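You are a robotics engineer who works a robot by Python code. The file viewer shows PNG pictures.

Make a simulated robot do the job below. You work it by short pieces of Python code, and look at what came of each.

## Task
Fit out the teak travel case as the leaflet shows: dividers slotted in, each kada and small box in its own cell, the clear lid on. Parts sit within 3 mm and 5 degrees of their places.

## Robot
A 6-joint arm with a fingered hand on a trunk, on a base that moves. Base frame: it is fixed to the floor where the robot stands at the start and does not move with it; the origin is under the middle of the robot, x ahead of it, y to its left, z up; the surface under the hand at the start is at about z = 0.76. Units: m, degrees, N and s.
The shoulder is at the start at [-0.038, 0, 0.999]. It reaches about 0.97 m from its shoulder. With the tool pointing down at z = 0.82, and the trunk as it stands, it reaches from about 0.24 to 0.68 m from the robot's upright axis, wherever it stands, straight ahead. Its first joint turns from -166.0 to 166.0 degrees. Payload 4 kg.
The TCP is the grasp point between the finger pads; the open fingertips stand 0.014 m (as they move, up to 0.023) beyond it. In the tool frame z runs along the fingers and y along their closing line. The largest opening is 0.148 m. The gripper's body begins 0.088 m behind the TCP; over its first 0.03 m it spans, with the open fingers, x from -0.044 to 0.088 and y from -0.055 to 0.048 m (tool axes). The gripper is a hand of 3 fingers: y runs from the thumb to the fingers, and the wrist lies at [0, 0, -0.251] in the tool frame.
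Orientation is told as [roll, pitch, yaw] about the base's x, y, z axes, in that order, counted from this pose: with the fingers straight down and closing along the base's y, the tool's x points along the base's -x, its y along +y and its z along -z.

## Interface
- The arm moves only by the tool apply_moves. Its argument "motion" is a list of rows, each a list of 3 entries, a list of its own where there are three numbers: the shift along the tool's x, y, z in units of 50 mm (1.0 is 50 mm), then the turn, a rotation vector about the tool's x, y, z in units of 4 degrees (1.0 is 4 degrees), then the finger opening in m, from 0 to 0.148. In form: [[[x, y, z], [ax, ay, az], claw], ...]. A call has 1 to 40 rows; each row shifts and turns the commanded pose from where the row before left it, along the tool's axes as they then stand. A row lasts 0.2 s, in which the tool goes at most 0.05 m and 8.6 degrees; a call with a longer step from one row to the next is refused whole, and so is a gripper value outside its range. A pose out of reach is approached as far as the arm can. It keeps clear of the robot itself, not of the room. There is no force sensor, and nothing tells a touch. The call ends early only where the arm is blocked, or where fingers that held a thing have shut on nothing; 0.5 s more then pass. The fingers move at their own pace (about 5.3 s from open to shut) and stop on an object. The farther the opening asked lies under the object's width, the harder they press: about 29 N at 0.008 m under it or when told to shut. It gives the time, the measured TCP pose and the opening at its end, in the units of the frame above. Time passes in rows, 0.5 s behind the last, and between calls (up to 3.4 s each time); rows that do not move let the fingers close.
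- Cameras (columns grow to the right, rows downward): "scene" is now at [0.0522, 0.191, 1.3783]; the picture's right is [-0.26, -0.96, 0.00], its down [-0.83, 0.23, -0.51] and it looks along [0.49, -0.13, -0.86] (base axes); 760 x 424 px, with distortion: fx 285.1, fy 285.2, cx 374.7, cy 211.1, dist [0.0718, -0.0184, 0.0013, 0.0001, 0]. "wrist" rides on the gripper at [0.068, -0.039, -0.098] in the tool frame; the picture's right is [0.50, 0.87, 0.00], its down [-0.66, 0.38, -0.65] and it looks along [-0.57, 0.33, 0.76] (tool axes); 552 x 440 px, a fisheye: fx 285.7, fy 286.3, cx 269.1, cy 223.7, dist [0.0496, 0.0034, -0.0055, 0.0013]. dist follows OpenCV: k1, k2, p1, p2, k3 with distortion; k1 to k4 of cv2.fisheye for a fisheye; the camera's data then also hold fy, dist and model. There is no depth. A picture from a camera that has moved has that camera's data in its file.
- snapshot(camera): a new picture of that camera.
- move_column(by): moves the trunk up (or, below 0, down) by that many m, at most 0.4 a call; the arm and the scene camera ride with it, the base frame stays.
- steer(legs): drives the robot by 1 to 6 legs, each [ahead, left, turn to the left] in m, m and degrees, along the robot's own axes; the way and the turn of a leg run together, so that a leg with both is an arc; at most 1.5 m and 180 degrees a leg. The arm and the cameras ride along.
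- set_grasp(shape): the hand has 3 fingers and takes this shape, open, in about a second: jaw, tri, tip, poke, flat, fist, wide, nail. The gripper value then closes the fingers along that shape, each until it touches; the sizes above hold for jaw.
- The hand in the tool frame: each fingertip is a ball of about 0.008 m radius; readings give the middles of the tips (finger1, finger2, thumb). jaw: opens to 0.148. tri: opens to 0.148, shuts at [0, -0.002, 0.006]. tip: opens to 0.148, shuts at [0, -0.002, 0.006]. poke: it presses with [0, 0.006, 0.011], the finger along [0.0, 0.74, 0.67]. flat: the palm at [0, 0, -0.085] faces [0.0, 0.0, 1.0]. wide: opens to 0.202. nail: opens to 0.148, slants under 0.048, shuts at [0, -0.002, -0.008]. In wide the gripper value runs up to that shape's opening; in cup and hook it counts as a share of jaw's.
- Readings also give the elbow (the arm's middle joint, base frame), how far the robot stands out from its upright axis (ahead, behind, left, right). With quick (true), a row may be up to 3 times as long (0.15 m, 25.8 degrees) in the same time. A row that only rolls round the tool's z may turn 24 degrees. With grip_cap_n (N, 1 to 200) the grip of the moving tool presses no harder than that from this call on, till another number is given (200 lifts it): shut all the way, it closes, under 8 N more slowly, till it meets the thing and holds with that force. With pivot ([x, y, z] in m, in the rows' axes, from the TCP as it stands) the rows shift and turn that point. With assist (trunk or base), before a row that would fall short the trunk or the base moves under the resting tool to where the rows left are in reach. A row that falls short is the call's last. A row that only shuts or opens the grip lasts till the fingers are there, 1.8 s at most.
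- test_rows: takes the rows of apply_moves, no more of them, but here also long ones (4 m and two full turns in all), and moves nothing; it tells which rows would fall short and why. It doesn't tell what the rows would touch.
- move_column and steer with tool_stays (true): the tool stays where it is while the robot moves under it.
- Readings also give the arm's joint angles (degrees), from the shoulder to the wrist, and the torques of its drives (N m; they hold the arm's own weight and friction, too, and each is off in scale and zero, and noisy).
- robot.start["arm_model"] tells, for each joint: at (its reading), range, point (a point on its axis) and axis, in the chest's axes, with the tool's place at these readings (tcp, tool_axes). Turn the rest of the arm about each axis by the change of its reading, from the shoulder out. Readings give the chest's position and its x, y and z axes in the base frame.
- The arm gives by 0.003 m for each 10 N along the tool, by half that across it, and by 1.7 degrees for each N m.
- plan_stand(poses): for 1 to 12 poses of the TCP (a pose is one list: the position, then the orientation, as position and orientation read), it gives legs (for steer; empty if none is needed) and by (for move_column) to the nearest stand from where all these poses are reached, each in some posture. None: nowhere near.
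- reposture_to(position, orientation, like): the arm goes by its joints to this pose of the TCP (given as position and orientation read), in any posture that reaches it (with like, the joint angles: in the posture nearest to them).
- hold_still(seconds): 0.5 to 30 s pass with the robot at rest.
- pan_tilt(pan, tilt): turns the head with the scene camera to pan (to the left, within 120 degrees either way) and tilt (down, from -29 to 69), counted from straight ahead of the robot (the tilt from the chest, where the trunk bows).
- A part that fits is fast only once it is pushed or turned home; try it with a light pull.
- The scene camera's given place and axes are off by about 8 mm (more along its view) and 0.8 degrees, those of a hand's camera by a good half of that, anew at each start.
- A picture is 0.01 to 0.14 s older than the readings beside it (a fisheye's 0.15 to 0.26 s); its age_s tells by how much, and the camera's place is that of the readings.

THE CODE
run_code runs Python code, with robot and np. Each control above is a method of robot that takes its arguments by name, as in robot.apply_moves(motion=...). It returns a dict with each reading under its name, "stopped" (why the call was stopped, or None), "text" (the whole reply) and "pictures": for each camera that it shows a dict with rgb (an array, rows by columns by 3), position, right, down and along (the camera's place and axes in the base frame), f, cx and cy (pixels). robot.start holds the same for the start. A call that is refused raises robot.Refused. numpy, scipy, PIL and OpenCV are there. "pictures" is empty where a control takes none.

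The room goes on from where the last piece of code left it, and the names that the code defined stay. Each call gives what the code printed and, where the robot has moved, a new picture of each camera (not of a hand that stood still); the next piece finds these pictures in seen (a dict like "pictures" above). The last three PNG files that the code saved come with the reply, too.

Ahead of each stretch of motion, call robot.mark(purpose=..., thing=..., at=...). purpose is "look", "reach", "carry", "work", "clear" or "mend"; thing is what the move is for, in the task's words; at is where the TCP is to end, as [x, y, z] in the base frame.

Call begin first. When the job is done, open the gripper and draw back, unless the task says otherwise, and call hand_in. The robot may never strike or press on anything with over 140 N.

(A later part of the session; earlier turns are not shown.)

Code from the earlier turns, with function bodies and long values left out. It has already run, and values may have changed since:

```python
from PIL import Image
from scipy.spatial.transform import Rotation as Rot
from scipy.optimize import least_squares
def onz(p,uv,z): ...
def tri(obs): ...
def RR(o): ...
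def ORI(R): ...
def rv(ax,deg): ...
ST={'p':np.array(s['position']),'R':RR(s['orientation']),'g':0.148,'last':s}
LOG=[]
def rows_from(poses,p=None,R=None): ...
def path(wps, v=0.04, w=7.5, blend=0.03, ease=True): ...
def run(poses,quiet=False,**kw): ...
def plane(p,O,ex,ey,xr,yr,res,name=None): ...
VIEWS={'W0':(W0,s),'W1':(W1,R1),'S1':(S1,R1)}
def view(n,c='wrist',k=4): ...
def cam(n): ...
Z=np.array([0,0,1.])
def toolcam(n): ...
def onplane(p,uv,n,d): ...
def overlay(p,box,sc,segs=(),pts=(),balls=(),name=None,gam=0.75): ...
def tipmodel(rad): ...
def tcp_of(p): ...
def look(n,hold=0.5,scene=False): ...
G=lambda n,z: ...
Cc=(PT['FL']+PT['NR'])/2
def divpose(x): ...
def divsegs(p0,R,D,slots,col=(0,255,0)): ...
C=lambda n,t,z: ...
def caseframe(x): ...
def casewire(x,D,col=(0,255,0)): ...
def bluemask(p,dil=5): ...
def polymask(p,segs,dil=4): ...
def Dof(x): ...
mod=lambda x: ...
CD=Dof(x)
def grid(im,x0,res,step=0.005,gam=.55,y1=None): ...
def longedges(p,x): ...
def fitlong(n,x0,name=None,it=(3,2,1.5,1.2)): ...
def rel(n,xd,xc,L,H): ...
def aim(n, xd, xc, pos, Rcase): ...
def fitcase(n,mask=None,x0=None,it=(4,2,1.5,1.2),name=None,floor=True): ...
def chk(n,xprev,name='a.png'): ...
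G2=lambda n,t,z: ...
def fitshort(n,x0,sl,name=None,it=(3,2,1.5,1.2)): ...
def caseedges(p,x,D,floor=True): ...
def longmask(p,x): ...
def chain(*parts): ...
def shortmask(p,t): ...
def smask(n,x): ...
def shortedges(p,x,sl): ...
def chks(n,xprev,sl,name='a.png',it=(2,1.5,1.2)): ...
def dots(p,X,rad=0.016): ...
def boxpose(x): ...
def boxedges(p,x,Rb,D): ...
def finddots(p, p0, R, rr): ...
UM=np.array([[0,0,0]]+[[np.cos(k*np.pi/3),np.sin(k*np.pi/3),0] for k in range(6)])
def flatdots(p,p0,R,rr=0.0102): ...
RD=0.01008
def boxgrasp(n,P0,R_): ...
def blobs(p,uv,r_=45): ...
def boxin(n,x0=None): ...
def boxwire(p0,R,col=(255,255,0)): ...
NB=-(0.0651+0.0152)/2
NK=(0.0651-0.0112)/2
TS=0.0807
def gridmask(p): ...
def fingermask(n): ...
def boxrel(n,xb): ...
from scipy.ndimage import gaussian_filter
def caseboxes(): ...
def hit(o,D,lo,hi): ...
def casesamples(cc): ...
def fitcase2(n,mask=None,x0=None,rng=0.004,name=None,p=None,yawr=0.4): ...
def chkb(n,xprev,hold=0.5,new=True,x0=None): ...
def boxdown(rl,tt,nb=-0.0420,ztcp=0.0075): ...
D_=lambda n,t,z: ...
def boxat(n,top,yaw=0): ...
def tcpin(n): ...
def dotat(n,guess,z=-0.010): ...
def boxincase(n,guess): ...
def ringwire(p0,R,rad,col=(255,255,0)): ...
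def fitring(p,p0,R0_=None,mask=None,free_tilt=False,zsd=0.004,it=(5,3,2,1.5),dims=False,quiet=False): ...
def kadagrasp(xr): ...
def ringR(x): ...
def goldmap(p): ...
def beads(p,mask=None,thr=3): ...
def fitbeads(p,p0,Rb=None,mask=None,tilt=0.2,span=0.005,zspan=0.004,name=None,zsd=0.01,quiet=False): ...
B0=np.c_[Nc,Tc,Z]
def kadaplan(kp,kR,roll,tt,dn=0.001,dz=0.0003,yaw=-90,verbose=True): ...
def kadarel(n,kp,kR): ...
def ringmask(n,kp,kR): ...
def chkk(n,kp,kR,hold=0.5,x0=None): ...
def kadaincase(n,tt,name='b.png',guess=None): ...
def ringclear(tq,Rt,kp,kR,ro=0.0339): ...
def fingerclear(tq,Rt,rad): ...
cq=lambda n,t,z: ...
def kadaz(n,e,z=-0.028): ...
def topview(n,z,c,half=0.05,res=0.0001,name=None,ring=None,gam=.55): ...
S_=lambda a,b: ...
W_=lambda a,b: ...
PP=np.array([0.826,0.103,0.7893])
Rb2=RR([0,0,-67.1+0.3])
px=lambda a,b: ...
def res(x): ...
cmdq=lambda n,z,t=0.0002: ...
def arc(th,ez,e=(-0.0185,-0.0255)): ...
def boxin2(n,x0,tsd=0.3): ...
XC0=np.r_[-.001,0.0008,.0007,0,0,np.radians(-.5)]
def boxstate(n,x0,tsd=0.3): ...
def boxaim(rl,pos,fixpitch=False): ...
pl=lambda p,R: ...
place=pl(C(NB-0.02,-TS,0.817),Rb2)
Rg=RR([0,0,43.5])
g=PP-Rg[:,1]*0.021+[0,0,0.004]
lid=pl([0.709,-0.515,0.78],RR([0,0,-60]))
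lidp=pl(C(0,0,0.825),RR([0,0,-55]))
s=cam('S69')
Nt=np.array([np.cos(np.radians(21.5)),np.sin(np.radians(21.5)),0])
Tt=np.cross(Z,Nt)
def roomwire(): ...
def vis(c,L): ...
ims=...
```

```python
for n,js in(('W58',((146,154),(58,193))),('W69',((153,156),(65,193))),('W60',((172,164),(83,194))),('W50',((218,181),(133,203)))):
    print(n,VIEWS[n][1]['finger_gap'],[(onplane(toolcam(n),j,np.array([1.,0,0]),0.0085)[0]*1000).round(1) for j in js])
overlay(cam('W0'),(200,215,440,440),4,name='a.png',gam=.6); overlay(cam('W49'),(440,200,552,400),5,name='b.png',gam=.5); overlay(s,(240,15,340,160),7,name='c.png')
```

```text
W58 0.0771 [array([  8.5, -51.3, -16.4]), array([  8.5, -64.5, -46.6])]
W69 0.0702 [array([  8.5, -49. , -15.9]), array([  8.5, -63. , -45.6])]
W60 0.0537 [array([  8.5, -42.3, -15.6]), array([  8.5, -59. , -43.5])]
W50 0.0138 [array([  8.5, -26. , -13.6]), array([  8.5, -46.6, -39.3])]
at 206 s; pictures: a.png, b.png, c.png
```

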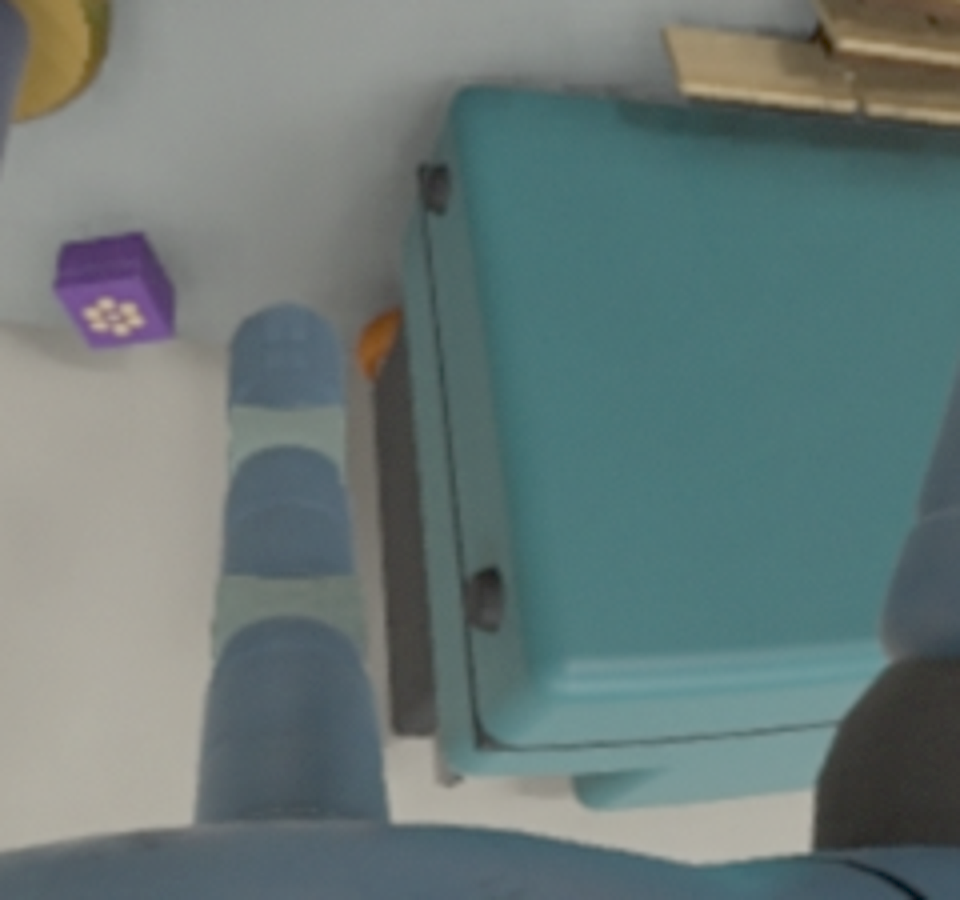

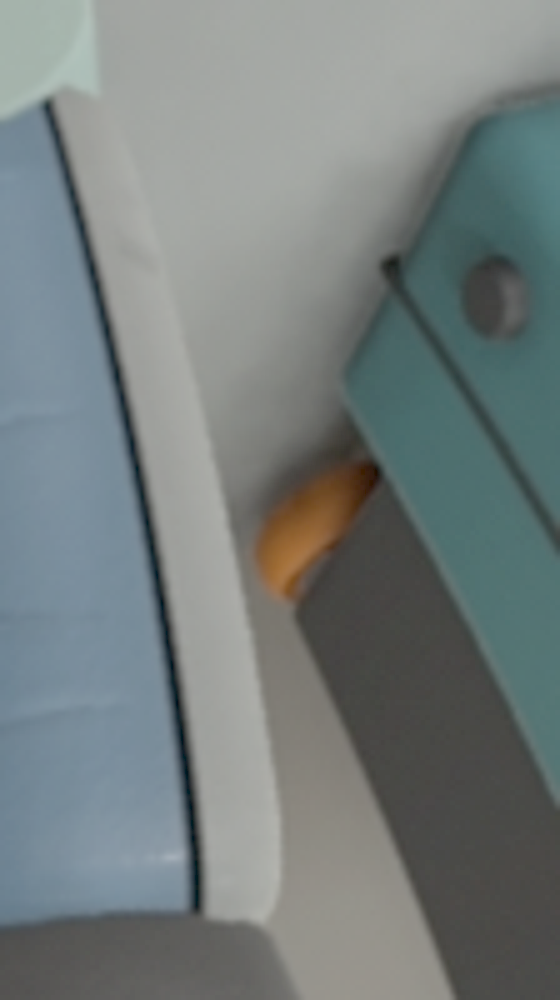

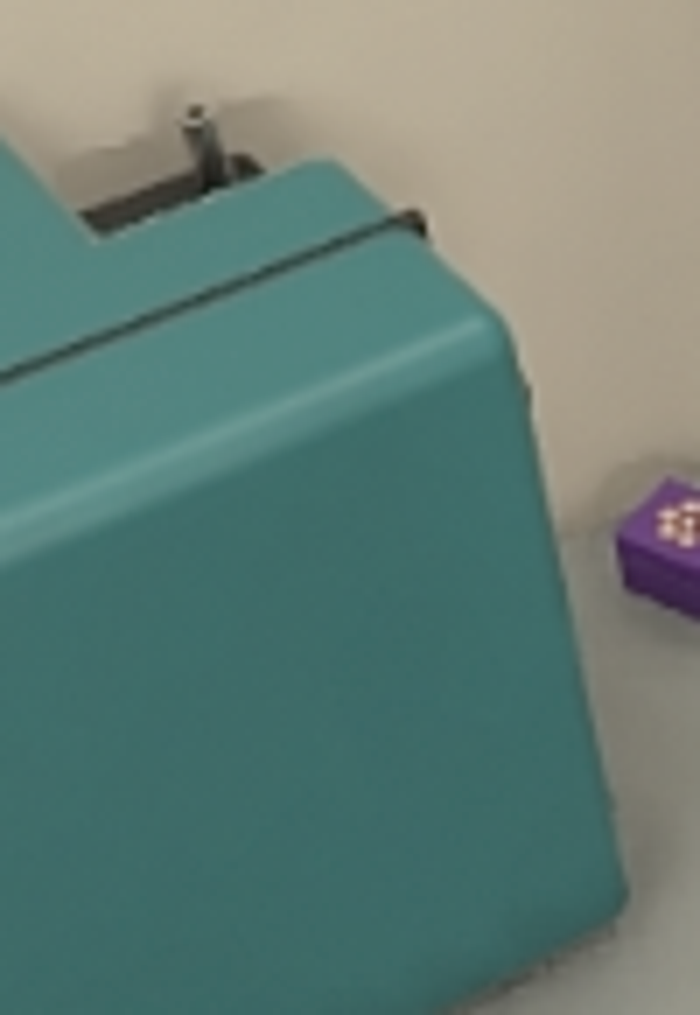

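```python
Bt=np.c_[Nt,Tt,Z]
S_=lambda a,b:(s,(240+a/7-.43,15+b/7-.43)); W_=lambda a,b:(cam('W0'),(200+a/4-.37,215+b/4-.37)); V_=lambda a,b:(cam('W49'),(440+a/5-.4,200+b/5-.4))
for nm,o in (('pin',[S_(196,112),W_(450,778)]),('plate top',[S_(252,158),W_(393,735)]),('zip corner',[S_(418,215),W_(480,745)]),('plate bottom',[V_(297,608),W_(374,385)]),('front top',[S_(500,320),W_(530,680)])):
    X,e=tri(o); print(nm,X,Bt.T@X,np.round(e[0],4))
print('box',Bt.T@PP,'candle',Bt.T@[0.703,-0.0185,0.895],'knob',Bt.T@[0.709,-0.515,0.78],'case',Bt.T@Cc)
AM=robot.start['arm_model']; CH0=np.array([-0.0651,-0.001,1.0051])-[-0.0005,0.0036,0]; CR0=np.array([[0.9805,0,-0.1966],[0,1,0],[0.1966,0,0.9805]]).T
def fk(qd,base):
    T=np.eye(4); pts=[]
    for i in range(7):
        if i==2: continue
        a=np.array(AM['axis'][i]); P=np.array(AM['point'][i]); pts.append((T@np.r_[P,1])[:3]); M=np.eye(4); M[:3,:3]=Rot.from_rotvec(a/np.linalg.norm(a)*np.radians(qd[i]-AM['at'][i])).as_matrix(); M[:3,3]=P-M[:3,:3]@P; T=T@M
    Hh=rv(Z,base[2]+0.2); Rw=Hh@CR0; Ow=np.r_[base[:2],0]+Hh@CH0
    return Ow+Rw@(T@np.r_[AM['tcp'],1])[:3], Rw@T[:3,:3]@np.array(AM['tool_axes']).T, Ow+np.array(pts)@Rw.T
def ik(p,R,base,q0):
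    idx=[0,1,3,4,5,6]; rg=np.array(AM['range'])[idx]; full=lambda x:np.insert(x,2,0)
    def res(x): a,b,_=fk(full(x),base); return np.r_[(a-p)*1000,np.degrees(Rot.from_matrix(b@R.T).as_rotvec())*3]
    o=least_squares(res,np.clip(np.array(q0)[idx],rg[:,0]+.1,rg[:,1]-.1),bounds=(rg[:,0],rg[:,1])); return full(o.x),np.linalg.norm(o.fun)
qn=ST['last']['joint angles']; print(fk(qn,[-0.0005,0.0036,-0.2])[0])
Rg=RR([0,0,46])@Rot.from_rotvec(np.radians([8,0,0])).as_matrix(); print(-Bt.T@Rg[:,2])
Rg=RR([-8,-2.5,46]); print('wrist dir',-Bt.T@Rg[:,2]); g=PP-Rg@[0,0.021,0.004]
for base in([0.225,-0.075,0],[0.21,-0.05,0],[0.24,-0.1,0],[0.24,-0.1,10],[0.26,-0.14,5]):
    print(base,'edge dist',0.306-Nt[:2]@base[:2])
    for nm,p_,R_,q0 in(('purple',g,Rg,[-15,55,0,40,0,75,-110]),('purple up',g+[0,0,.08],Rg,[-15,55,0,40,0,75,-110]),('place',C(NB-0.02,-TS,0.817),RR([-8,-2.5,-66.8]),qn),('knob',np.array([0.709,-0.515,0.782]),RR([0,0,-70]),qn),('lid on',C(0,0,0.825),RR([0,0,-67]),qn)):
        qq,e=ik(p_,R_,base,q0); print('   ',nm,qq.round(0),round(e,1))
```

```text
pin [0.7865 0.2484 0.9945] [ 0.8229 -0.0572  0.9945] 0.0023
plate top [0.8054 0.2361 0.9708] [ 0.8359 -0.0755  0.9708] 0.0003
zip corner [0.6917 0.1876 1.0081] [ 0.7123 -0.0789  1.0081] 0.001
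plate bottom [0.8005 0.2323 0.7992] [ 0.8299 -0.0773  0.7992] 0.0006
front top [0.6476 0.1718 1.0009] [ 0.6655 -0.0775  1.0009] 0.0005
box [ 0.8063 -0.2069  0.7893] candle [ 0.6473 -0.2749  0.895 ] knob [ 0.4709 -0.739   0.78  ] case [ 0.447  -0.2687  0.808 ]
[ 0.4554 -0.112   0.8141]
[-0.0577  0.1266  0.9903]
wrist dir [-0.097   0.1087  0.9893]
[0.225, -0.075, 0] edge dist 0.12414363920836677
    purple [ -17.   44.    0.   66.  -11.   54. -113.] 0.0
    purple up [ -17.   39.    0.   62.  -10.   63. -114.] 0.0
    place [ 15.   5.   0. 135.  -7.  34. -31.] 0.0
    knob [ 41.  53.   0.  53.   8.  65. -64.] 0.0
    lid on [  1.   1.   0. 137.   1.  30. -25.] 0.0
[0.21, -0.05, 0] edge dist 0.1289373720599897
    purple [ -14.   45.    0.   63.  -10.   55. -116.] 0.0
    purple up [ -15.   40.    0.   59.   -9.   64. -118.] 0.0
    place [ 18.   7.   0. 132.  -6.  35. -36.] 0.0
    knob [ 42.  61.   0.  38.   8.  73. -63.] 0.0
    lid on [  6.   3.   0. 135.   2.  31. -30.] 0.0
[0.24, -0.1, 0] edge dist 0.11934990635674383
    purple [ -20.   43.    0.   68.  -12.   53. -110.] 0.0
    purple up [ -20.   37.    0.   64.  -11.   62. -111.] 0.0
    place [ 11.   3.   0. 139.  -8.  33. -27.] 0.0
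    knob [ 40.  48.   0.  64.   8.  60. -64.] 0.0
    lid on [ -3.  -0.   0. 140.  -1.  29. -18.] 0.0
[0.24, -0.1, 10] edge dist 0.11934990635674383
    purple [ -10.   42.    0.   68.  -10.   53. -110.] 0.0
    purple up [ -10.   37.    0.   64.   -9.   62. -112.] 0.0
    place [ 20.   3.   0. 139.  -5.  33. -29.] 0.0
    knob [ 50.  48.   0.  66.  10.  59. -64.] 0.0
    lid on [  6.  -0.   0. 140.   2.  29. -21.] 0.0
[0.26, -0.14, 5] edge dist 0.11540160406607522
    purple [ -19.   42.    0.   69.  -13.   53. -105.] 0.0
    purple up [ -19.   37.    0.   65.  -12.   62. -107.] 0.0
    place [  8.  -0.   0. 143.  -8.  32. -19.] 0.0
    knob [ 43.  41.   0.  78.  10.  53. -64.] 0.0
    lid on [ -7.  -2.   0. 142.  -3.  28.  -8.] 0.0
at 206 s; pictures: none, as the robot has not moved
```

```python
q=np.array([0.46,0.03,0.99]); Rm=RR([0,0,-5])
ps=chain(([(ST['p']+[-0.001,0,0.04],RR([9,0,-62]),0.072),(q,Rm,0.074)],dict(v=0.04,w=8.3,blend=0.02)))
tx=robot.test_rows(motion=rows_from(ps))['text']; print(tx,len(ps))
if tx.startswith('every'):
    robot.mark(purpose='clear',thing='orange box',at=list(map(float,q)))
    r0=run(ps)
    robot.mark(purpose='reach',thing='purple box',at=list(map(float,g)))
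    r=robot.steer(legs=[[0.21,-0.09,0]]); print(r['text']); LOG.append(r); ST['last']=r
    b0=np.array(r0['robot x, y, heading']); b1=np.array(r['robot x, y, heading']); Hh=rv(Z,b1[2]-b0[2])
    ST['p']=Hh@(ST['p']-np.r_[b0[:2],0])+np.r_[b1[:2],0]; ST['R']=Hh@ST['R']
    look('W70',0.5,scene=True)
```

```text
every row is in reach
fingertips at the last pose, as now bent (base frame): [[0.424, 0.054, 0.985], [0.498, 0.048, 0.985], [0.455, -0.013, 0.985]] 10
t 208.4 stopped None pos [0.4593, 0.0306, 0.9902] ori [-0.2, -0.2, -5.2] gap 0.0735
  cmd [0.46 0.03 0.99] [-0.  0. -5.] err mm [-0.7  0.6  0.2]
  tips [[0.0382, 0.0231, 0.006], [-0.0392, 0.0217, 0.0047], [0.0006, -0.0452, 0.0057]] 
  q [-4.1, 8.5, 0.0, 92.6, -1.2, 67.5, -80.3] tq [-0.44, -15.5, 0.98, -7.21, 0.09, -0.17, -0.14] base [-0.0005, 0.0036, -0.2] trunk [-0.148, 0.169]
time_s: 210.4
position: [0.6662, -0.0591, 0.9915]
orientation: [-0.1, -0.2, -5.3]
finger_gap: 0.0735
shape: jaw
fingertips: [[0.0382, 0.0231, 0.006], [-0.0392, 0.0217, 0.0047], [0.0006, -0.0452, 0.0057]]
joint angles: [-4.1, 8.5, 0.0, 92.6, -1.1, 67.5, -80.3]
joint torques: [-0.7, -15.45, 0.82, -7.24, 0.14, -0.08, -0.11]
elbow: [0.3335, -0.0844, 1.3402]
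trunk travel left (down, up): [-0.148, 0.169]
robot x, y, heading: [0.2073, -0.0902, 0.1]
stands out: [0.533, 0.316, 0.348, 0.26]
chest position: [0.1418, -0.0898, 1.0052]
chest axes: [[0.9804, 0.0001, -0.1968], [0.0, 1.0, 0.0002], [0.1968, -0.0002, 0.9804]]
head pan, tilt: [-15.2, 59.4]
W70 tcp [ 0.6659 -0.0583  0.9916] [-0.22 -0.06 -5.38] err mm [-1.8   3.06  1.63] rot err [-0.22 -0.04 -0.68] gap 0.0735 tips [[0.0382, 0.0231, 0.006], [-0.0392, 0.0217, 0.0047], [0.0006, -0.0452, 0.0057]]
at 211 s; pictures: scene, wrist
```

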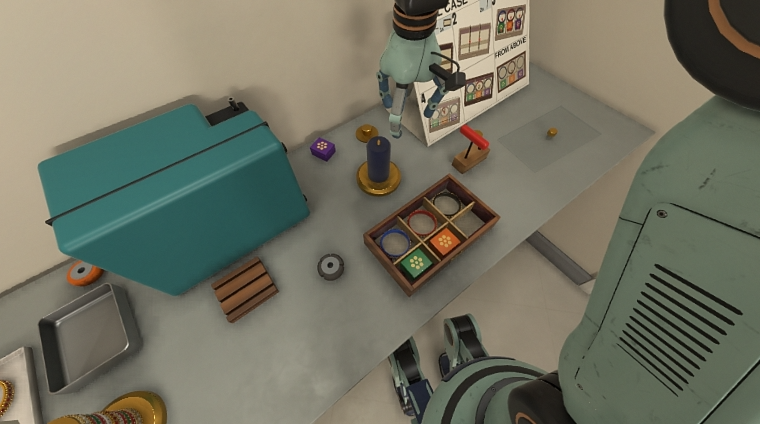

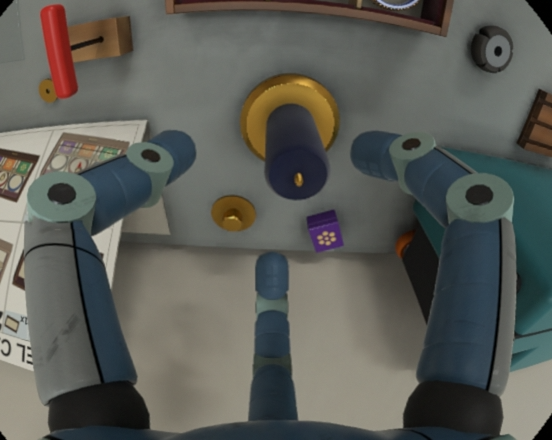

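```python
DB=np.array(r['chest position'])-np.array(r0['chest position']); DB[2]=0; ST['p']=q+DB; ST['R']=Rm; BASE=np.array([-0.0005+DB[0],0.0036+DB[1],-0.2]); print(ST['p'])
s=cam('S70'); RP=RR([0,0,43.5]); edge_=[(Nt*.87+Tt*a+Z*.76,Nt*.87+Tt*(a+.1)+Z*.76,(255,0,0)) for a in(-.4,-.3,-.2)]
overlay(s,(280,110,520,310),5,boxwire(PP,RP)+casewire(XC0,CD)[:8]+edge_,name='a.png')
overlay(cam('W70'),(200,150,440,300),5,boxwire(PP,RP)+edge_,name='b.png')
im=plane(s,[0.709,-0.515,0.762],-Tt,Nt,(-.18,.18),(-.12,.12),0.0003).astype(float); g_=im.mean(2); hp=g_-gaussian_filter(g_,50); Image.fromarray(np.clip(128+hp*14,0,255).astype(np.uint8)).save('c.png')
```

```text
[ 0.667  -0.0587  0.99  ]
at 211 s; pictures: a.png, b.png, c.png
```

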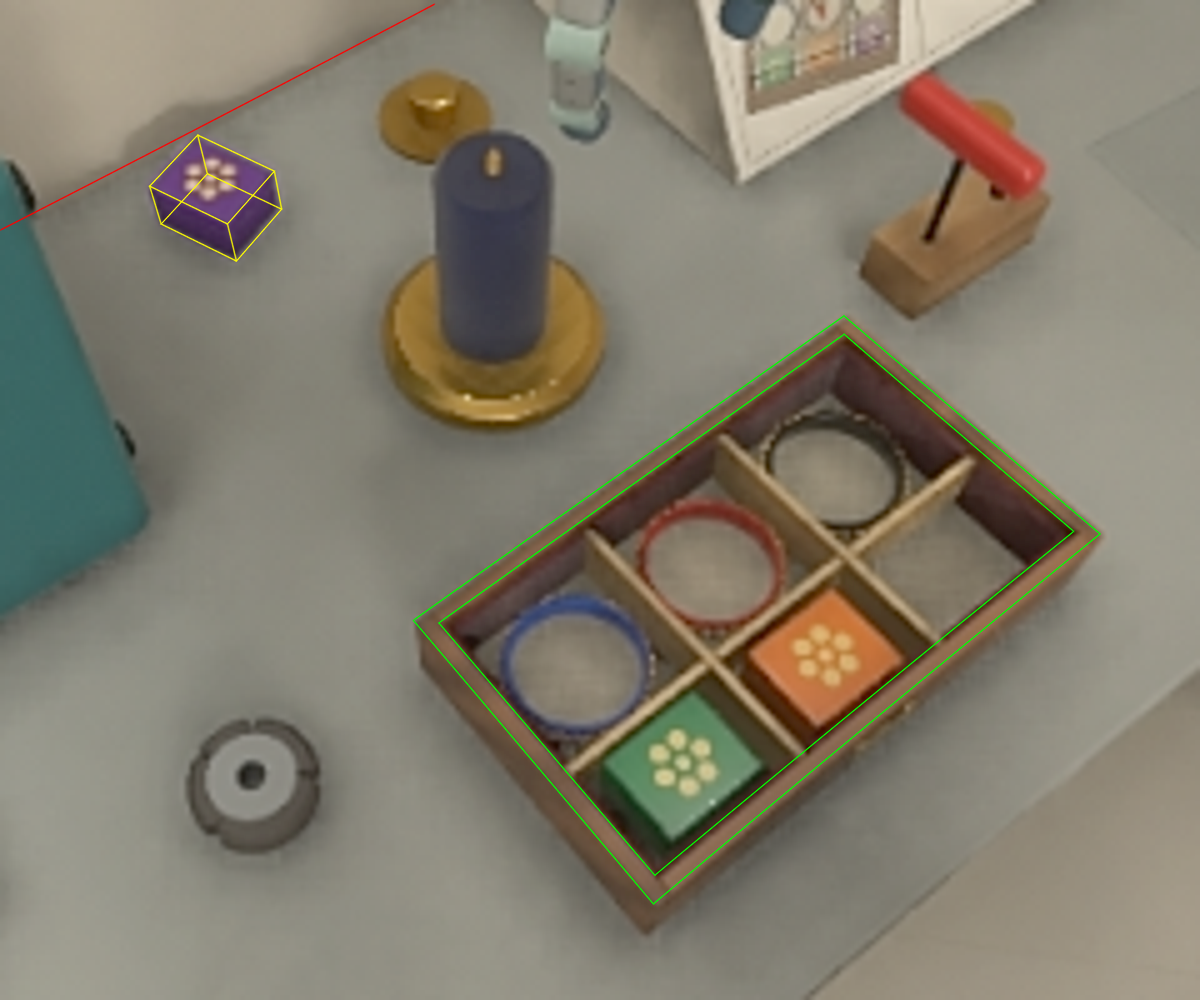

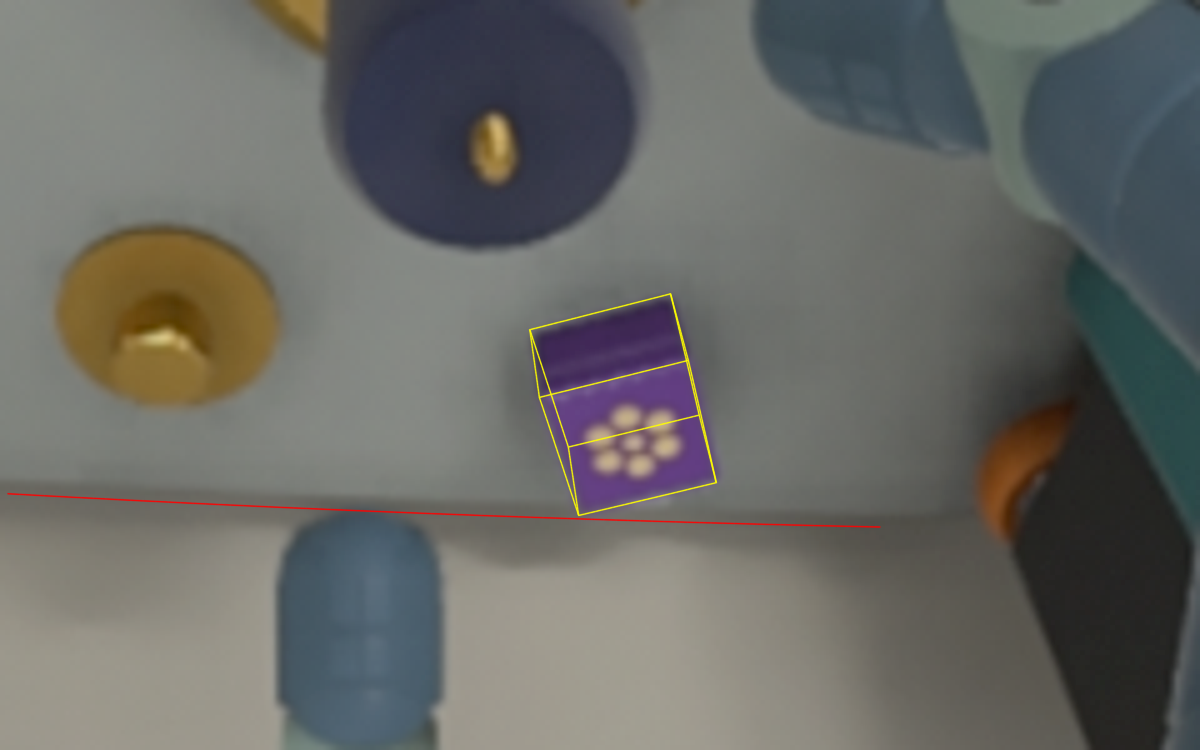

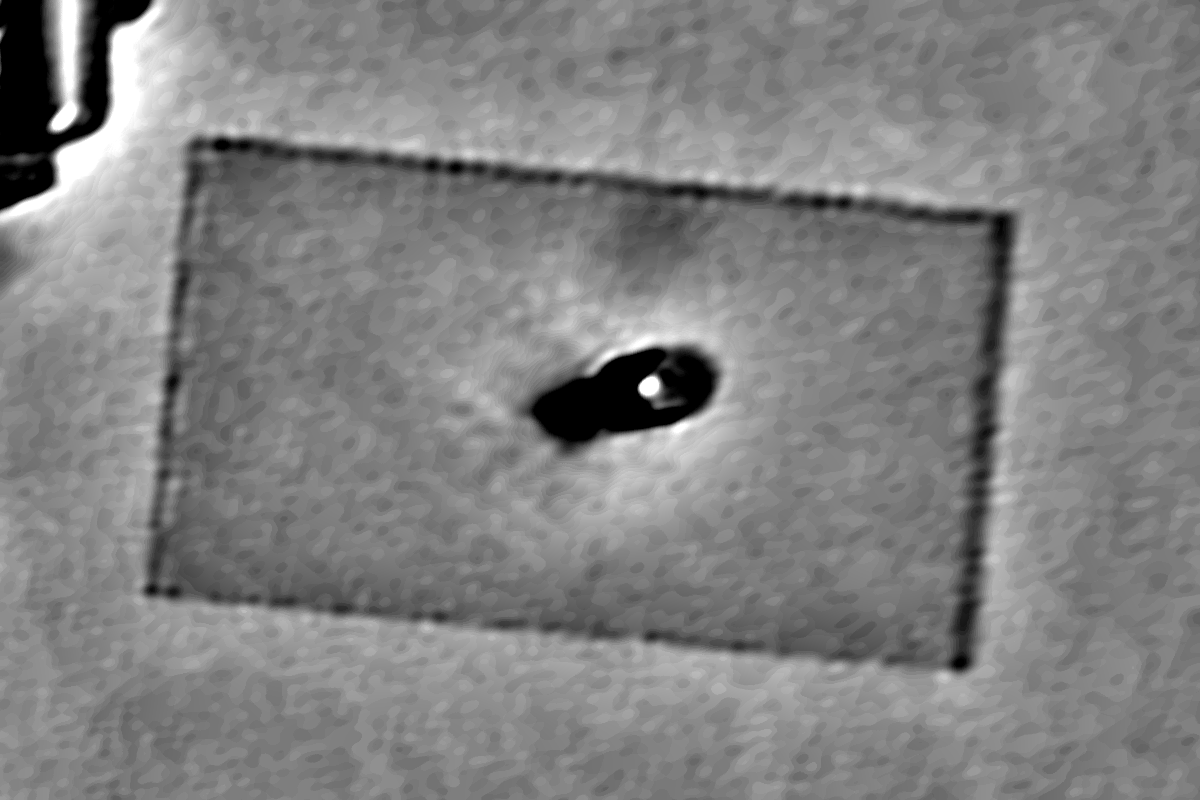

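```python
def handpts(gap):
    r_=gap/2+0.0083; P=[]
    for d in tipmodel(1.):
        d=np.r_[d[:2],0]; P+=[(d*r_+[0,0,.006],.009),(d*np.interp(gap,[.0138,.077],[.026,.0513])+[0,0,-.016],.0105),(d*np.interp(gap,[.0138,.054,.077],[.0466,.059,.0645])+[0,0,-.045],.013),(d*.04+[0,0,-.095],.018)]
    return P+[(np.array([.07,-.04,-.105]),.028),(np.array([0,0,-.13]),.052),(np.array([0,0,-.19]),.05),(np.array([0,0,-.251]),.06)]
def roomclear(p,R,gap):
    o=np.full(3,9.)
    for X,r_ in handpts(gap):
        Y=Bt.T@(p+R@X); o=np.minimum(o,[0.867-Y[0]-r_, np.linalg.norm(np.maximum([.66-Y[0],-.085-Y[1],Y[2]-1.015],0))-r_, np.linalg.norm(np.maximum([np.hypot(Y[0]-.647,Y[1]+.275)-.025,Y[2]-.91],0))-r_])
    return o*1000
Rg=RR([-9,-2.5,47]); g=PP-Z*0.0026-Rg@[0,0.021,0.006]; print(g,Bt.T@g,roomclear(g,Rg,0.073))
qh=g+[0,0,0.028]-0.004*Nt
ps=path([(Bt@[0.735,-0.235,0.95],RR([-6,-2,32]),0.074),(Bt@[0.795,-0.227,0.86],Rg,0.074),(qh,Rg,0.074)],v=0.028,w=7.5,blend=0.03)
print(np.array([roomclear(*k) for k in ps]).round(0).T)
tx=robot.test_rows(motion=rows_from(ps+[(g,Rg,0.074)]))['text']; print(tx)
if tx.startswith('every') and min(roomclear(*k).min() for k in ps)>8:
    run(ps); c=look('W71',0.6,scene=True); overlay(c,(180,30,440,260),4,boxwire(PP,RP),pts=PP+UM*RD@RP.T,name='a.png'); overlay(cam('S71'),(230,0,430,200),5,name='b.png')
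```

```text
[0.8402 0.0892 0.7959] [ 0.8144 -0.2249  0.7959] [ 8.0364 52.8375 56.9636]
[[182. 165. 143. 123. 103.  85.  70.  57.  46.  35.  25.  16.  12.]
 [169. 157. 143. 131. 120. 103.  91.  84.  79.  74.  71.  67.  63.]
 [ 62.  57.  51.  43.  38.  39.  43.  50.  51.  54.  56.  55.  56.]]
every row is in reach
fingertips at the last pose, as now bent (base frame): [[0.799, 0.075, 0.785], [0.853, 0.131, 0.789], [0.874, 0.056, 0.798]]
t 213.9 stopped None pos [0.8371, 0.0847, 0.8253] ori [-9.3, -2.2, 46.6] gap 0.0735
  cmd [0.8365 0.0877 0.8239] [-9.  -2.5 47. ] err mm [ 0.6 -3.   1.4]
  tips [[0.0382, 0.0231, 0.006], [-0.0392, 0.0217, 0.0047], [0.0006, -0.0452, 0.0057]] 
  q [-17.9, 44.6, 0.0, 59.1, -12.2, 59.6, -113.5] tq [-1.71, -25.63, 0.91, -7.16, -0.09, -0.27, -0.08] base [0.2078, -0.0904, 0.1] trunk [-0.148, 0.169]
W71 tcp [0.8368 0.0852 0.8246] [-9.43 -2.22 46.62] err mm [ 0.27 -2.52  0.69] rot err [-0.5  -0.12 -0.4 ] gap 0.0735 tips [[0.0382, 0.0231, 0.006], [-0.0392, 0.0217, 0.0047], [0.0006, -0.0452, 0.0057]]
at 215 s; pictures: scene, wrist, a.png, b.png
```

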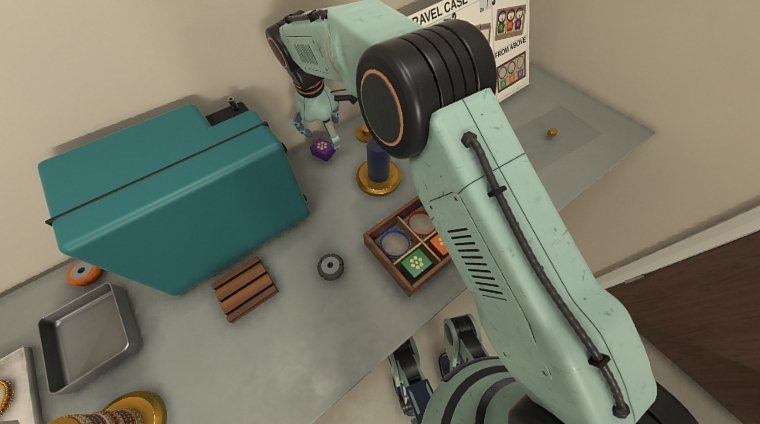

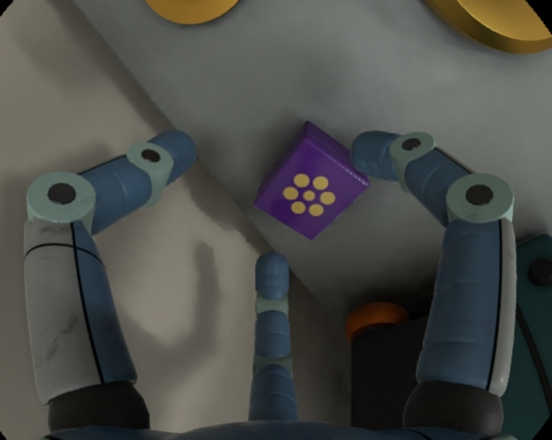

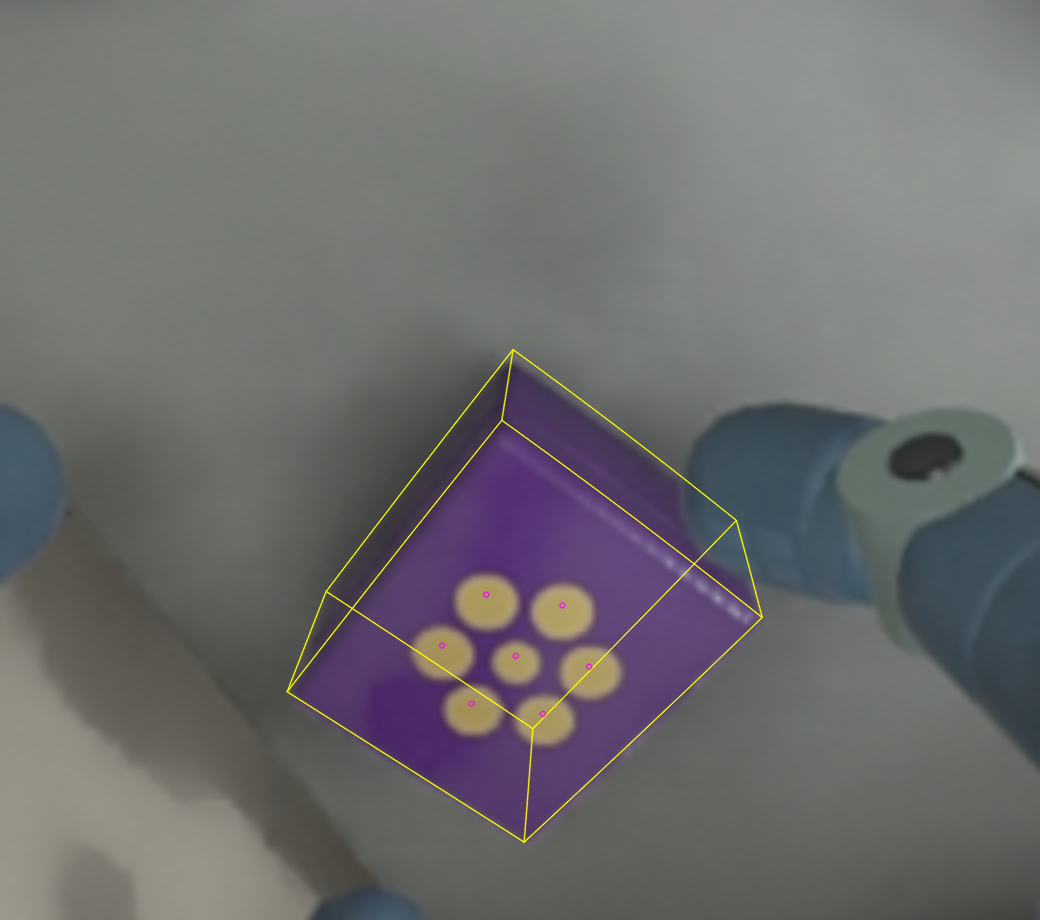

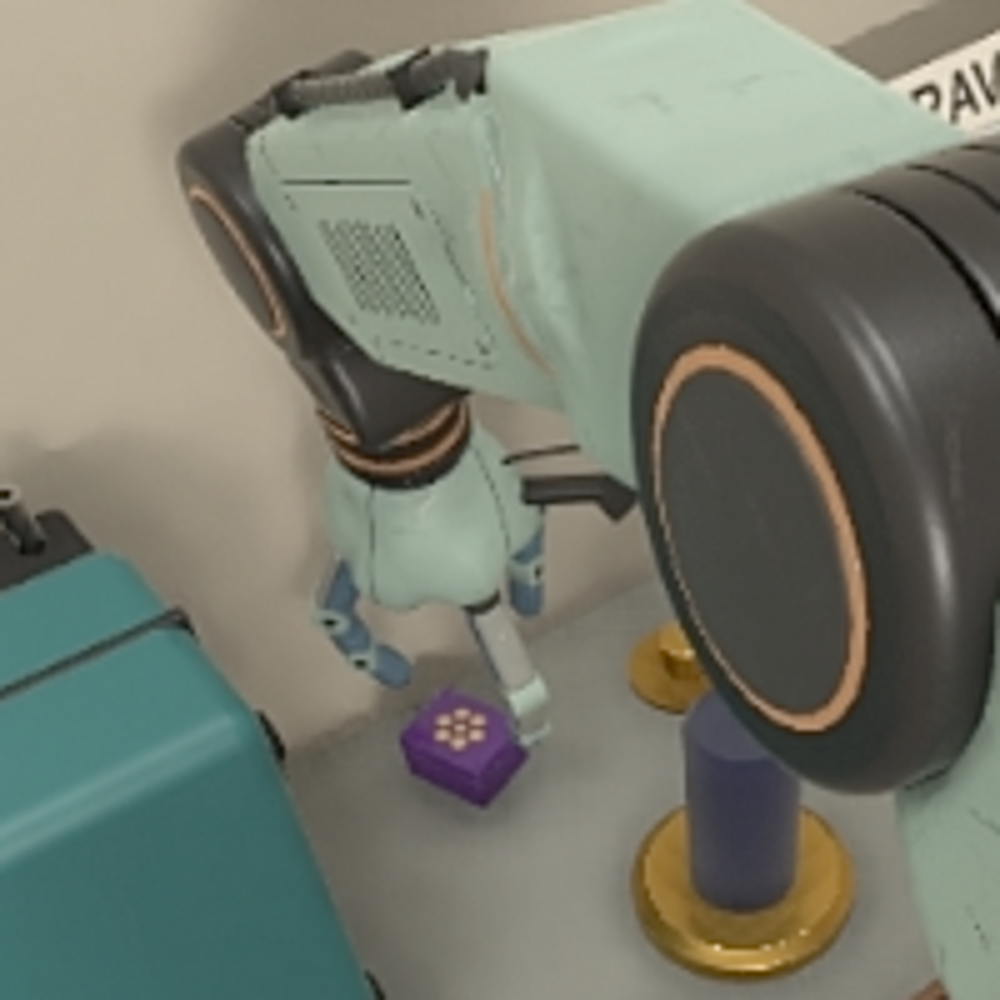

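```python
c=cam('W71'); q_,Rt_=tcp_of(VIEWS['W71'][0])
x0=np.r_[Rt_.T@(PP-q_),Rot.from_matrix(Rt_.T@RP).as_rotvec()]; xb=boxin2('W71',x0,0.01); P0=q_+Rt_@xb[:3]; Rw=Rt_@boxpose(xb)[1]; print(P0,ORI(Rw))
g=ST['p']+(P0-Z*0.0024-Rt_@[0,0.021,0.006])-q_; print(g,g-ST['p'],roomclear(g+q_-ST['p'],Rt_,0.073))
if np.linalg.norm(P0-PP)<0.004:
    run(chain(([(g+[0,0,0.016],Rg,0.074),(g,Rg,0.074)],dict(v=0.009,blend=0.005)),[(g,Rg,0.074),(g,Rg,0.053)]),grip_cap_n=12)
    look('W72',0.5); xb=boxin2('W72',np.r_[0,0.0195,0.0035,xb[3:]],0.05)
```

```text
box in hand [-4.97 26.27 31.51 -9.36  2.43  2.14] [0.2  0.19 0.39 0.38 0.37 0.19] 7 cost 1.4
[0.826  0.1041 0.7894] [-0.0193  0.0238 44.2956]
[0.8398 0.0928 0.7957] [ 0.0034  0.005  -0.0282] [ 7.2784 49.6124 57.002 ]
t 217.3 stopped None pos [0.8409, 0.0909, 0.7971] ori [-9.3, -2.2, 46.6] gap 0.0541
  cmd [0.8398 0.0928 0.7957] [-9.  -2.5 47. ] err mm [ 1.1 -1.9  1.4]
  tips [[0.0321, 0.0172, 0.0055], [-0.0335, 0.0175, 0.0071], [-0.0002, -0.0341, 0.0055]] 
  q [-18.1, 47.5, 0.0, 58.0, -12.5, 57.8, -112.8] tq [-1.98, -25.25, 1.02, -6.86, 0.09, -0.08, -0.13] base [0.2078, -0.0904, 0.1] trunk [-0.148, 0.169]
W72 tcp [0.8407 0.0914 0.7963] [-9.26 -2.16 46.69] err mm [ 0.84 -1.4   0.6 ] rot err [-0.43  0.04 -0.32] gap 0.0543 tips [[0.0327, 0.0186, 0.0054], [-0.0323, 0.0186, 0.007], [-0.0002, -0.0341, 0.0055]]
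box in hand [-0.45 19.34  4.38 -9.29  2.6   1.73] [0.19 0.17 0.31 0.38 0.38 0.18] 7 cost 1.6
at 218 s; pictures: scene, wrist
```

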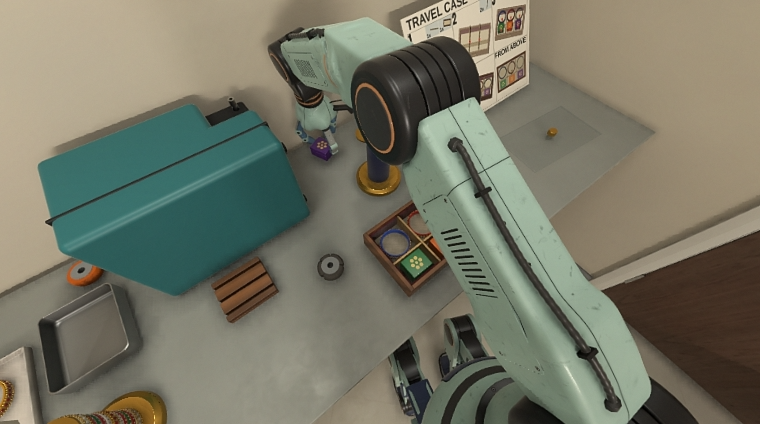

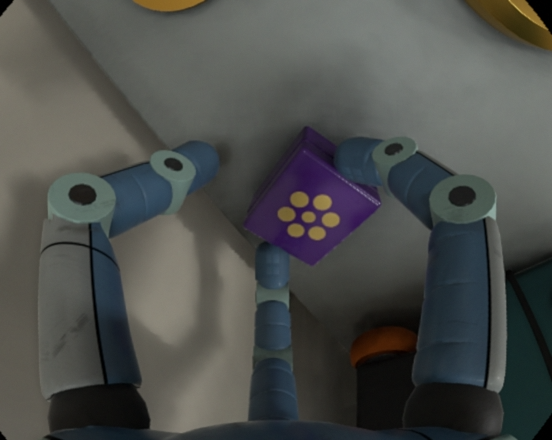

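```python
Rq=rv(Z,-111.4)@Rg; O,B=caseframe(XC0); qc=O+B@[NB+0.0003,-TS,0.0365]-Rq@[0,0.018,0.0045]-np.array([-0.001,0.001,0.001]); g=ST['p']
robot.mark(purpose='carry',thing='purple box',at=list(map(float,qc-0.028*Z)))
ps=chain([(g+[0,0,0.004],Rg,0.053)],([(g+0.07*Z-0.012*Nt,Rg,0.053),(Bt@[0.745,-0.235,0.965],rv(Z,-22)@Rg,0.053),(Bt@[0.60,-0.27,0.985],rv(Z,-58)@Rg,0.053),(qc+[0.004,0.003,0.04],Rq,0.053),(qc,Rq,0.053)],dict(v=0.034,w=7.5,blend=0.03)))
print(np.array([roomclear(*k) for k in ps]).round(0).T)
tx=robot.test_rows(motion=rows_from(ps+[(qc-0.03*Z,Rq,0.053)]))['text']; print(tx)
if tx.startswith('every'):
    run(ps); look('W73',0.8); xb,rl=boxstate('W73',xb,0.05)
```

```text
[[ 10.  12.  17.  25.  34.  45.  58.  76. 100. 126. 152. 180. 206. 229. 252. 275. 299. 323. 348. 369. 376. 377.]
 [ 51.  55.  64.  69.  72.  79.  92. 103. 105. 110. 120. 132. 149. 167. 185. 205. 227. 252. 276. 296. 294. 292.]
 [ 58.  56.  58.  67.  68.  70.  64.  58.  51.  50.  54.  56.  52.  50.  66.  91. 115. 143. 164. 179. 182. 179.]]
every row is in reach
fingertips at the last pose, as now bent (base frame): [[0.495, -0.148, 0.812], [0.523, -0.205, 0.814], [0.462, -0.199, 0.822]]
t 222.8 stopped None pos [0.4935, -0.1829, 0.8519] ori [-8.8, -2.6, -64.6] gap 0.0539
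  cmd [ 0.4932 -0.1838  0.8514] [ -9.   -2.5 -64.4] err mm [0.3 0.9 0.5]
  tips [[0.0307, 0.0185, 0.0059], [-0.0302, 0.017, 0.0063], [-0.0002, -0.0341, 0.0055]] 
  q [11.7, 2.1, 0.0, 130.3, -7.5, 42.3, -30.9] tq [-0.76, -11.7, 0.82, -5.21, -0.11, 0.04, -0.02] base [0.2078, -0.0904, 0.1] trunk [-0.148, 0.169]
W73 tcp [ 0.4933 -0.1819  0.8514] [ -8.81  -2.6  -64.59] err mm [0.12 1.86 0.01] rot err [-0.01 -0.22 -0.18] gap 0.0538 tips [[0.0307, 0.0185, 0.0059], [-0.0313, 0.0181, 0.0061], [-0.0002, -0.0341, 0.0055]]
box in hand [-0.67 18.54  4.27 -8.39  2.58  1.17] [0.19 0.17 0.3  0.35 0.35 0.18] 7 cost 1.3
case W73 [-1.21  0.43 -0.16  0.23  0.1  -0.56] [0.04 0.04 0.08 0.05 0.06 0.03] pts 184 med res 0.09
box top centre [-37.64 -80.56  36.86] mid [-37.71 -80.65  22.86] turn [-0.35  0.28  1.23] tcp [-55.35 -80.35  43.84]
   near bottom [-59.3 -81.2   6.7]
   far bottom [-16.3 -80.3   6.5]
   near top [-59.1 -81.   36.7]
   far top [-16.2 -80.1  36.4]
   finger line in box [ 0.6 -1.2  1.8]
at 224 s; pictures: scene, wrist, a.png
```

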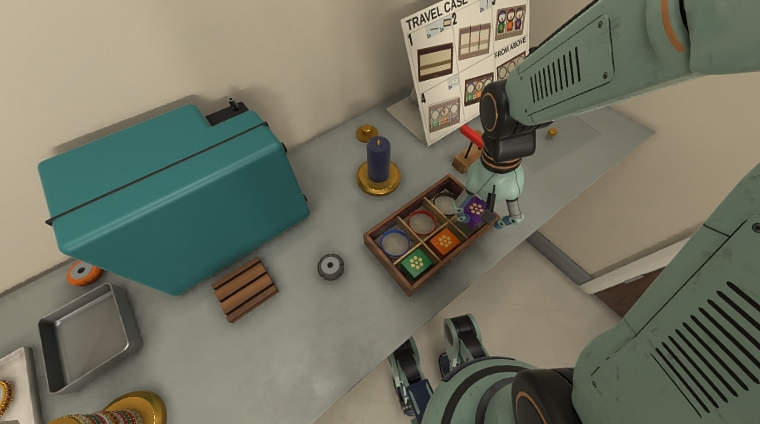

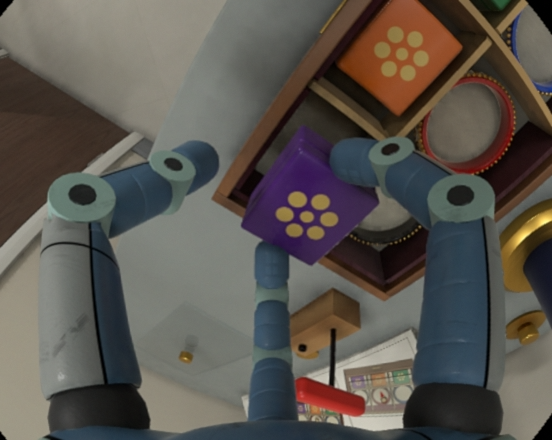

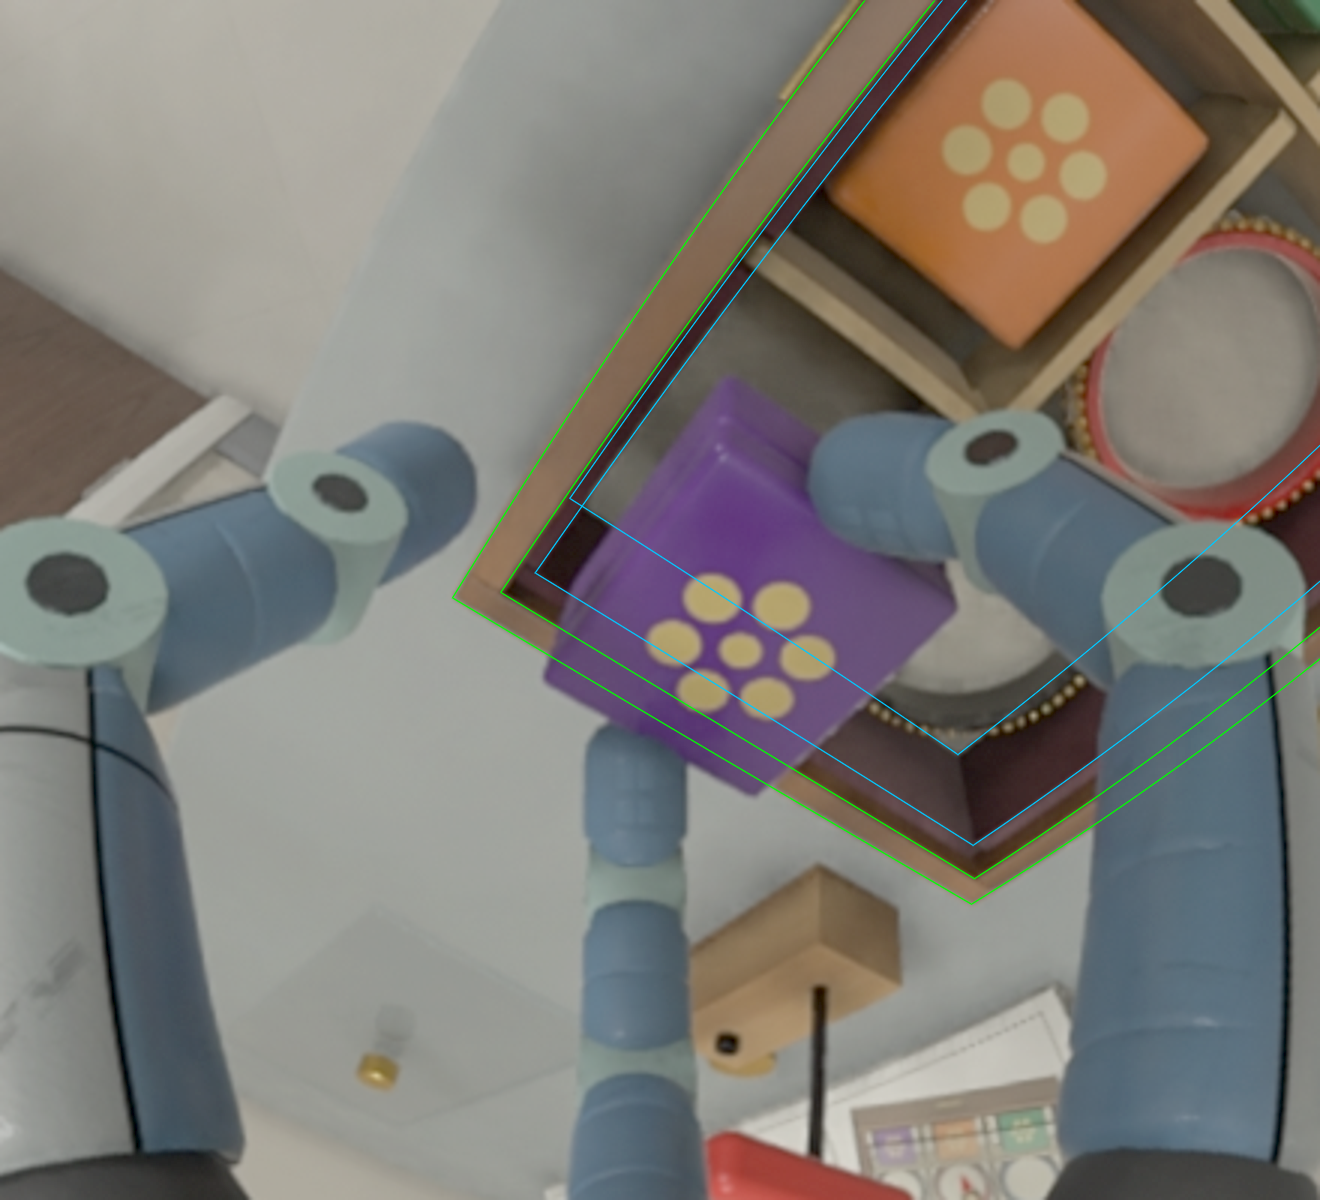

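```python
boxincase('W73',(-0.041,-0.0007,-0.010)); e=kadaincase('W73',0,name=None); print((kadaz('W73',e)-[NK,0,0])*1000)
for z in(0.006,0.007,0.008,0.009):
    q,R,tn=boxaim(rl,[-0.0398,-TS-0.0003,z]); Rt=(B0@rv(Z,-.45)).T@R; print(z,tn,[fingerclear(tn,Rt,r_)[:2] for r_ in(0.036,0.039,0.041,0.0428)])
print('green at release',[fingerclear(np.array([-.0585,TS,.0095]),RR([0,0,-90]),r_)[:2] for r_ in(0.036,0.039,0.041)],tcpin('W30'),tcpin('W29'))
```

```text
W73 box at [-40.8   -0.53 -10.  ] by scale [-40.48  -0.41 -11.21] yaw -0.53 dots 7
beads [539.26 -75.92 778.41] [ 0.04 -0.38] sd [0.18 0.14 0.35] [0.31 0.25] n 34 score 30.2
kada at [ 28.22  -0.73 -29.34] off [ 1.27 -0.73]
[  0.4129  -0.8441 -28.    ]
0.006 [-0.0575 -0.0804  0.0129] [array([2.9, 4.5]), array([1.2, 2.1]), array([0.4, 0.7]), array([-0.1, -0.6])]
0.007 [-0.0575 -0.0804  0.0139] [array([3.7, 4.9]), array([2.2, 2.7]), array([1.4, 1.3]), array([0.9, 0.1])]
0.008 [-0.0575 -0.0804  0.0149] [array([4.5, 5.4]), array([3.1, 3.3]), array([2.4, 2. ]), array([1.9, 0.9])]
0.009 [-0.0575 -0.0804  0.0159] [array([5.4, 6. ]), array([4., 4.]), array([3.3, 2.7]), array([2.9, 1.7])]
green at release [array([3.3, 3.6]), array([0.9, 2.3]), array([-0.7,  1.7])] [-0.0582  0.08    0.0086] [-0.0581  0.0806  0.0062]
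at 224 s; pictures: none, as the robot has not moved
```

```python
q1,R,tn=boxaim(rl,[-0.0396,-TS-0.0003,0.032]); q,R,tn=boxaim(rl,[-0.0399,-TS-0.0003,0.0076])
run(chain([(q1,R,0.053)],([(q,R,0.053)],dict(v=0.0055))))
look('W74'); xb,rl=boxstate('W74',xb,0.1); print([fingerclear(rl[2],Rt,r_)[:2] for r_ in(0.036,0.039,0.041)])
```

```text
t 225.5 stopped None pos [0.4926, -0.1842, 0.822] ori [-8.9, -2.6, -66.0] gap 0.0537
  cmd [ 0.4911 -0.1847  0.8221] [ -8.7189  -2.5101 -65.645 ] err mm [ 1.5  0.5 -0.1]
  tips [[0.0307, 0.0185, 0.0059], [-0.0313, 0.0181, 0.0061], [-0.0002, -0.0341, 0.0055]] 
  q [11.8, 6.0, 0.0, 131.8, -8.2, 37.1, -28.7] tq [0.02, -12.33, 0.85, -4.78, 0.0, 0.05, -0.09] base [0.2078, -0.0904, 0.1] trunk [-0.148, 0.169]
W74 tcp [ 0.4917 -0.1834  0.8228] [ -8.88  -2.68 -65.95] err mm [0.61 1.29 0.72] rot err [-0.22  0.08 -0.31] gap 0.0538 tips [[0.0304, 0.0168, 0.006], [-0.0316, 0.0163, 0.0057], [-0.0002, -0.0341, 0.0055]]
box in hand [-0.97 18.34  4.16 -8.18  2.61  0.91] [0.18 0.16 0.29 0.35 0.36 0.17] 7 cost 1.4
case W74 [-0.61 -0.42  0.34 -0.01  0.08 -0.71] [0.06 0.07 0.1  0.05 0.07 0.05] pts 114 med res 0.10
box top centre [-40.21 -81.49   7.53] mid [-40.36 -81.52  -6.47] turn [-0.15  0.59  0.28] tcp [-57.73 -80.62  14.4 ]
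   near bottom [-62.  -81.7 -22.5]
   far bottom [-19.  -81.5 -23. ]
   near top [-61.7 -81.6   7.4]
   far top [-18.7 -81.4   7. ]
   finger line in box [ 0.9 -1.   1.9]
[array([4.2, 5. ]), array([2.7, 2.8]), array([1.9, 1.5])]
at 226 s; pictures: scene, wrist, a.png
```

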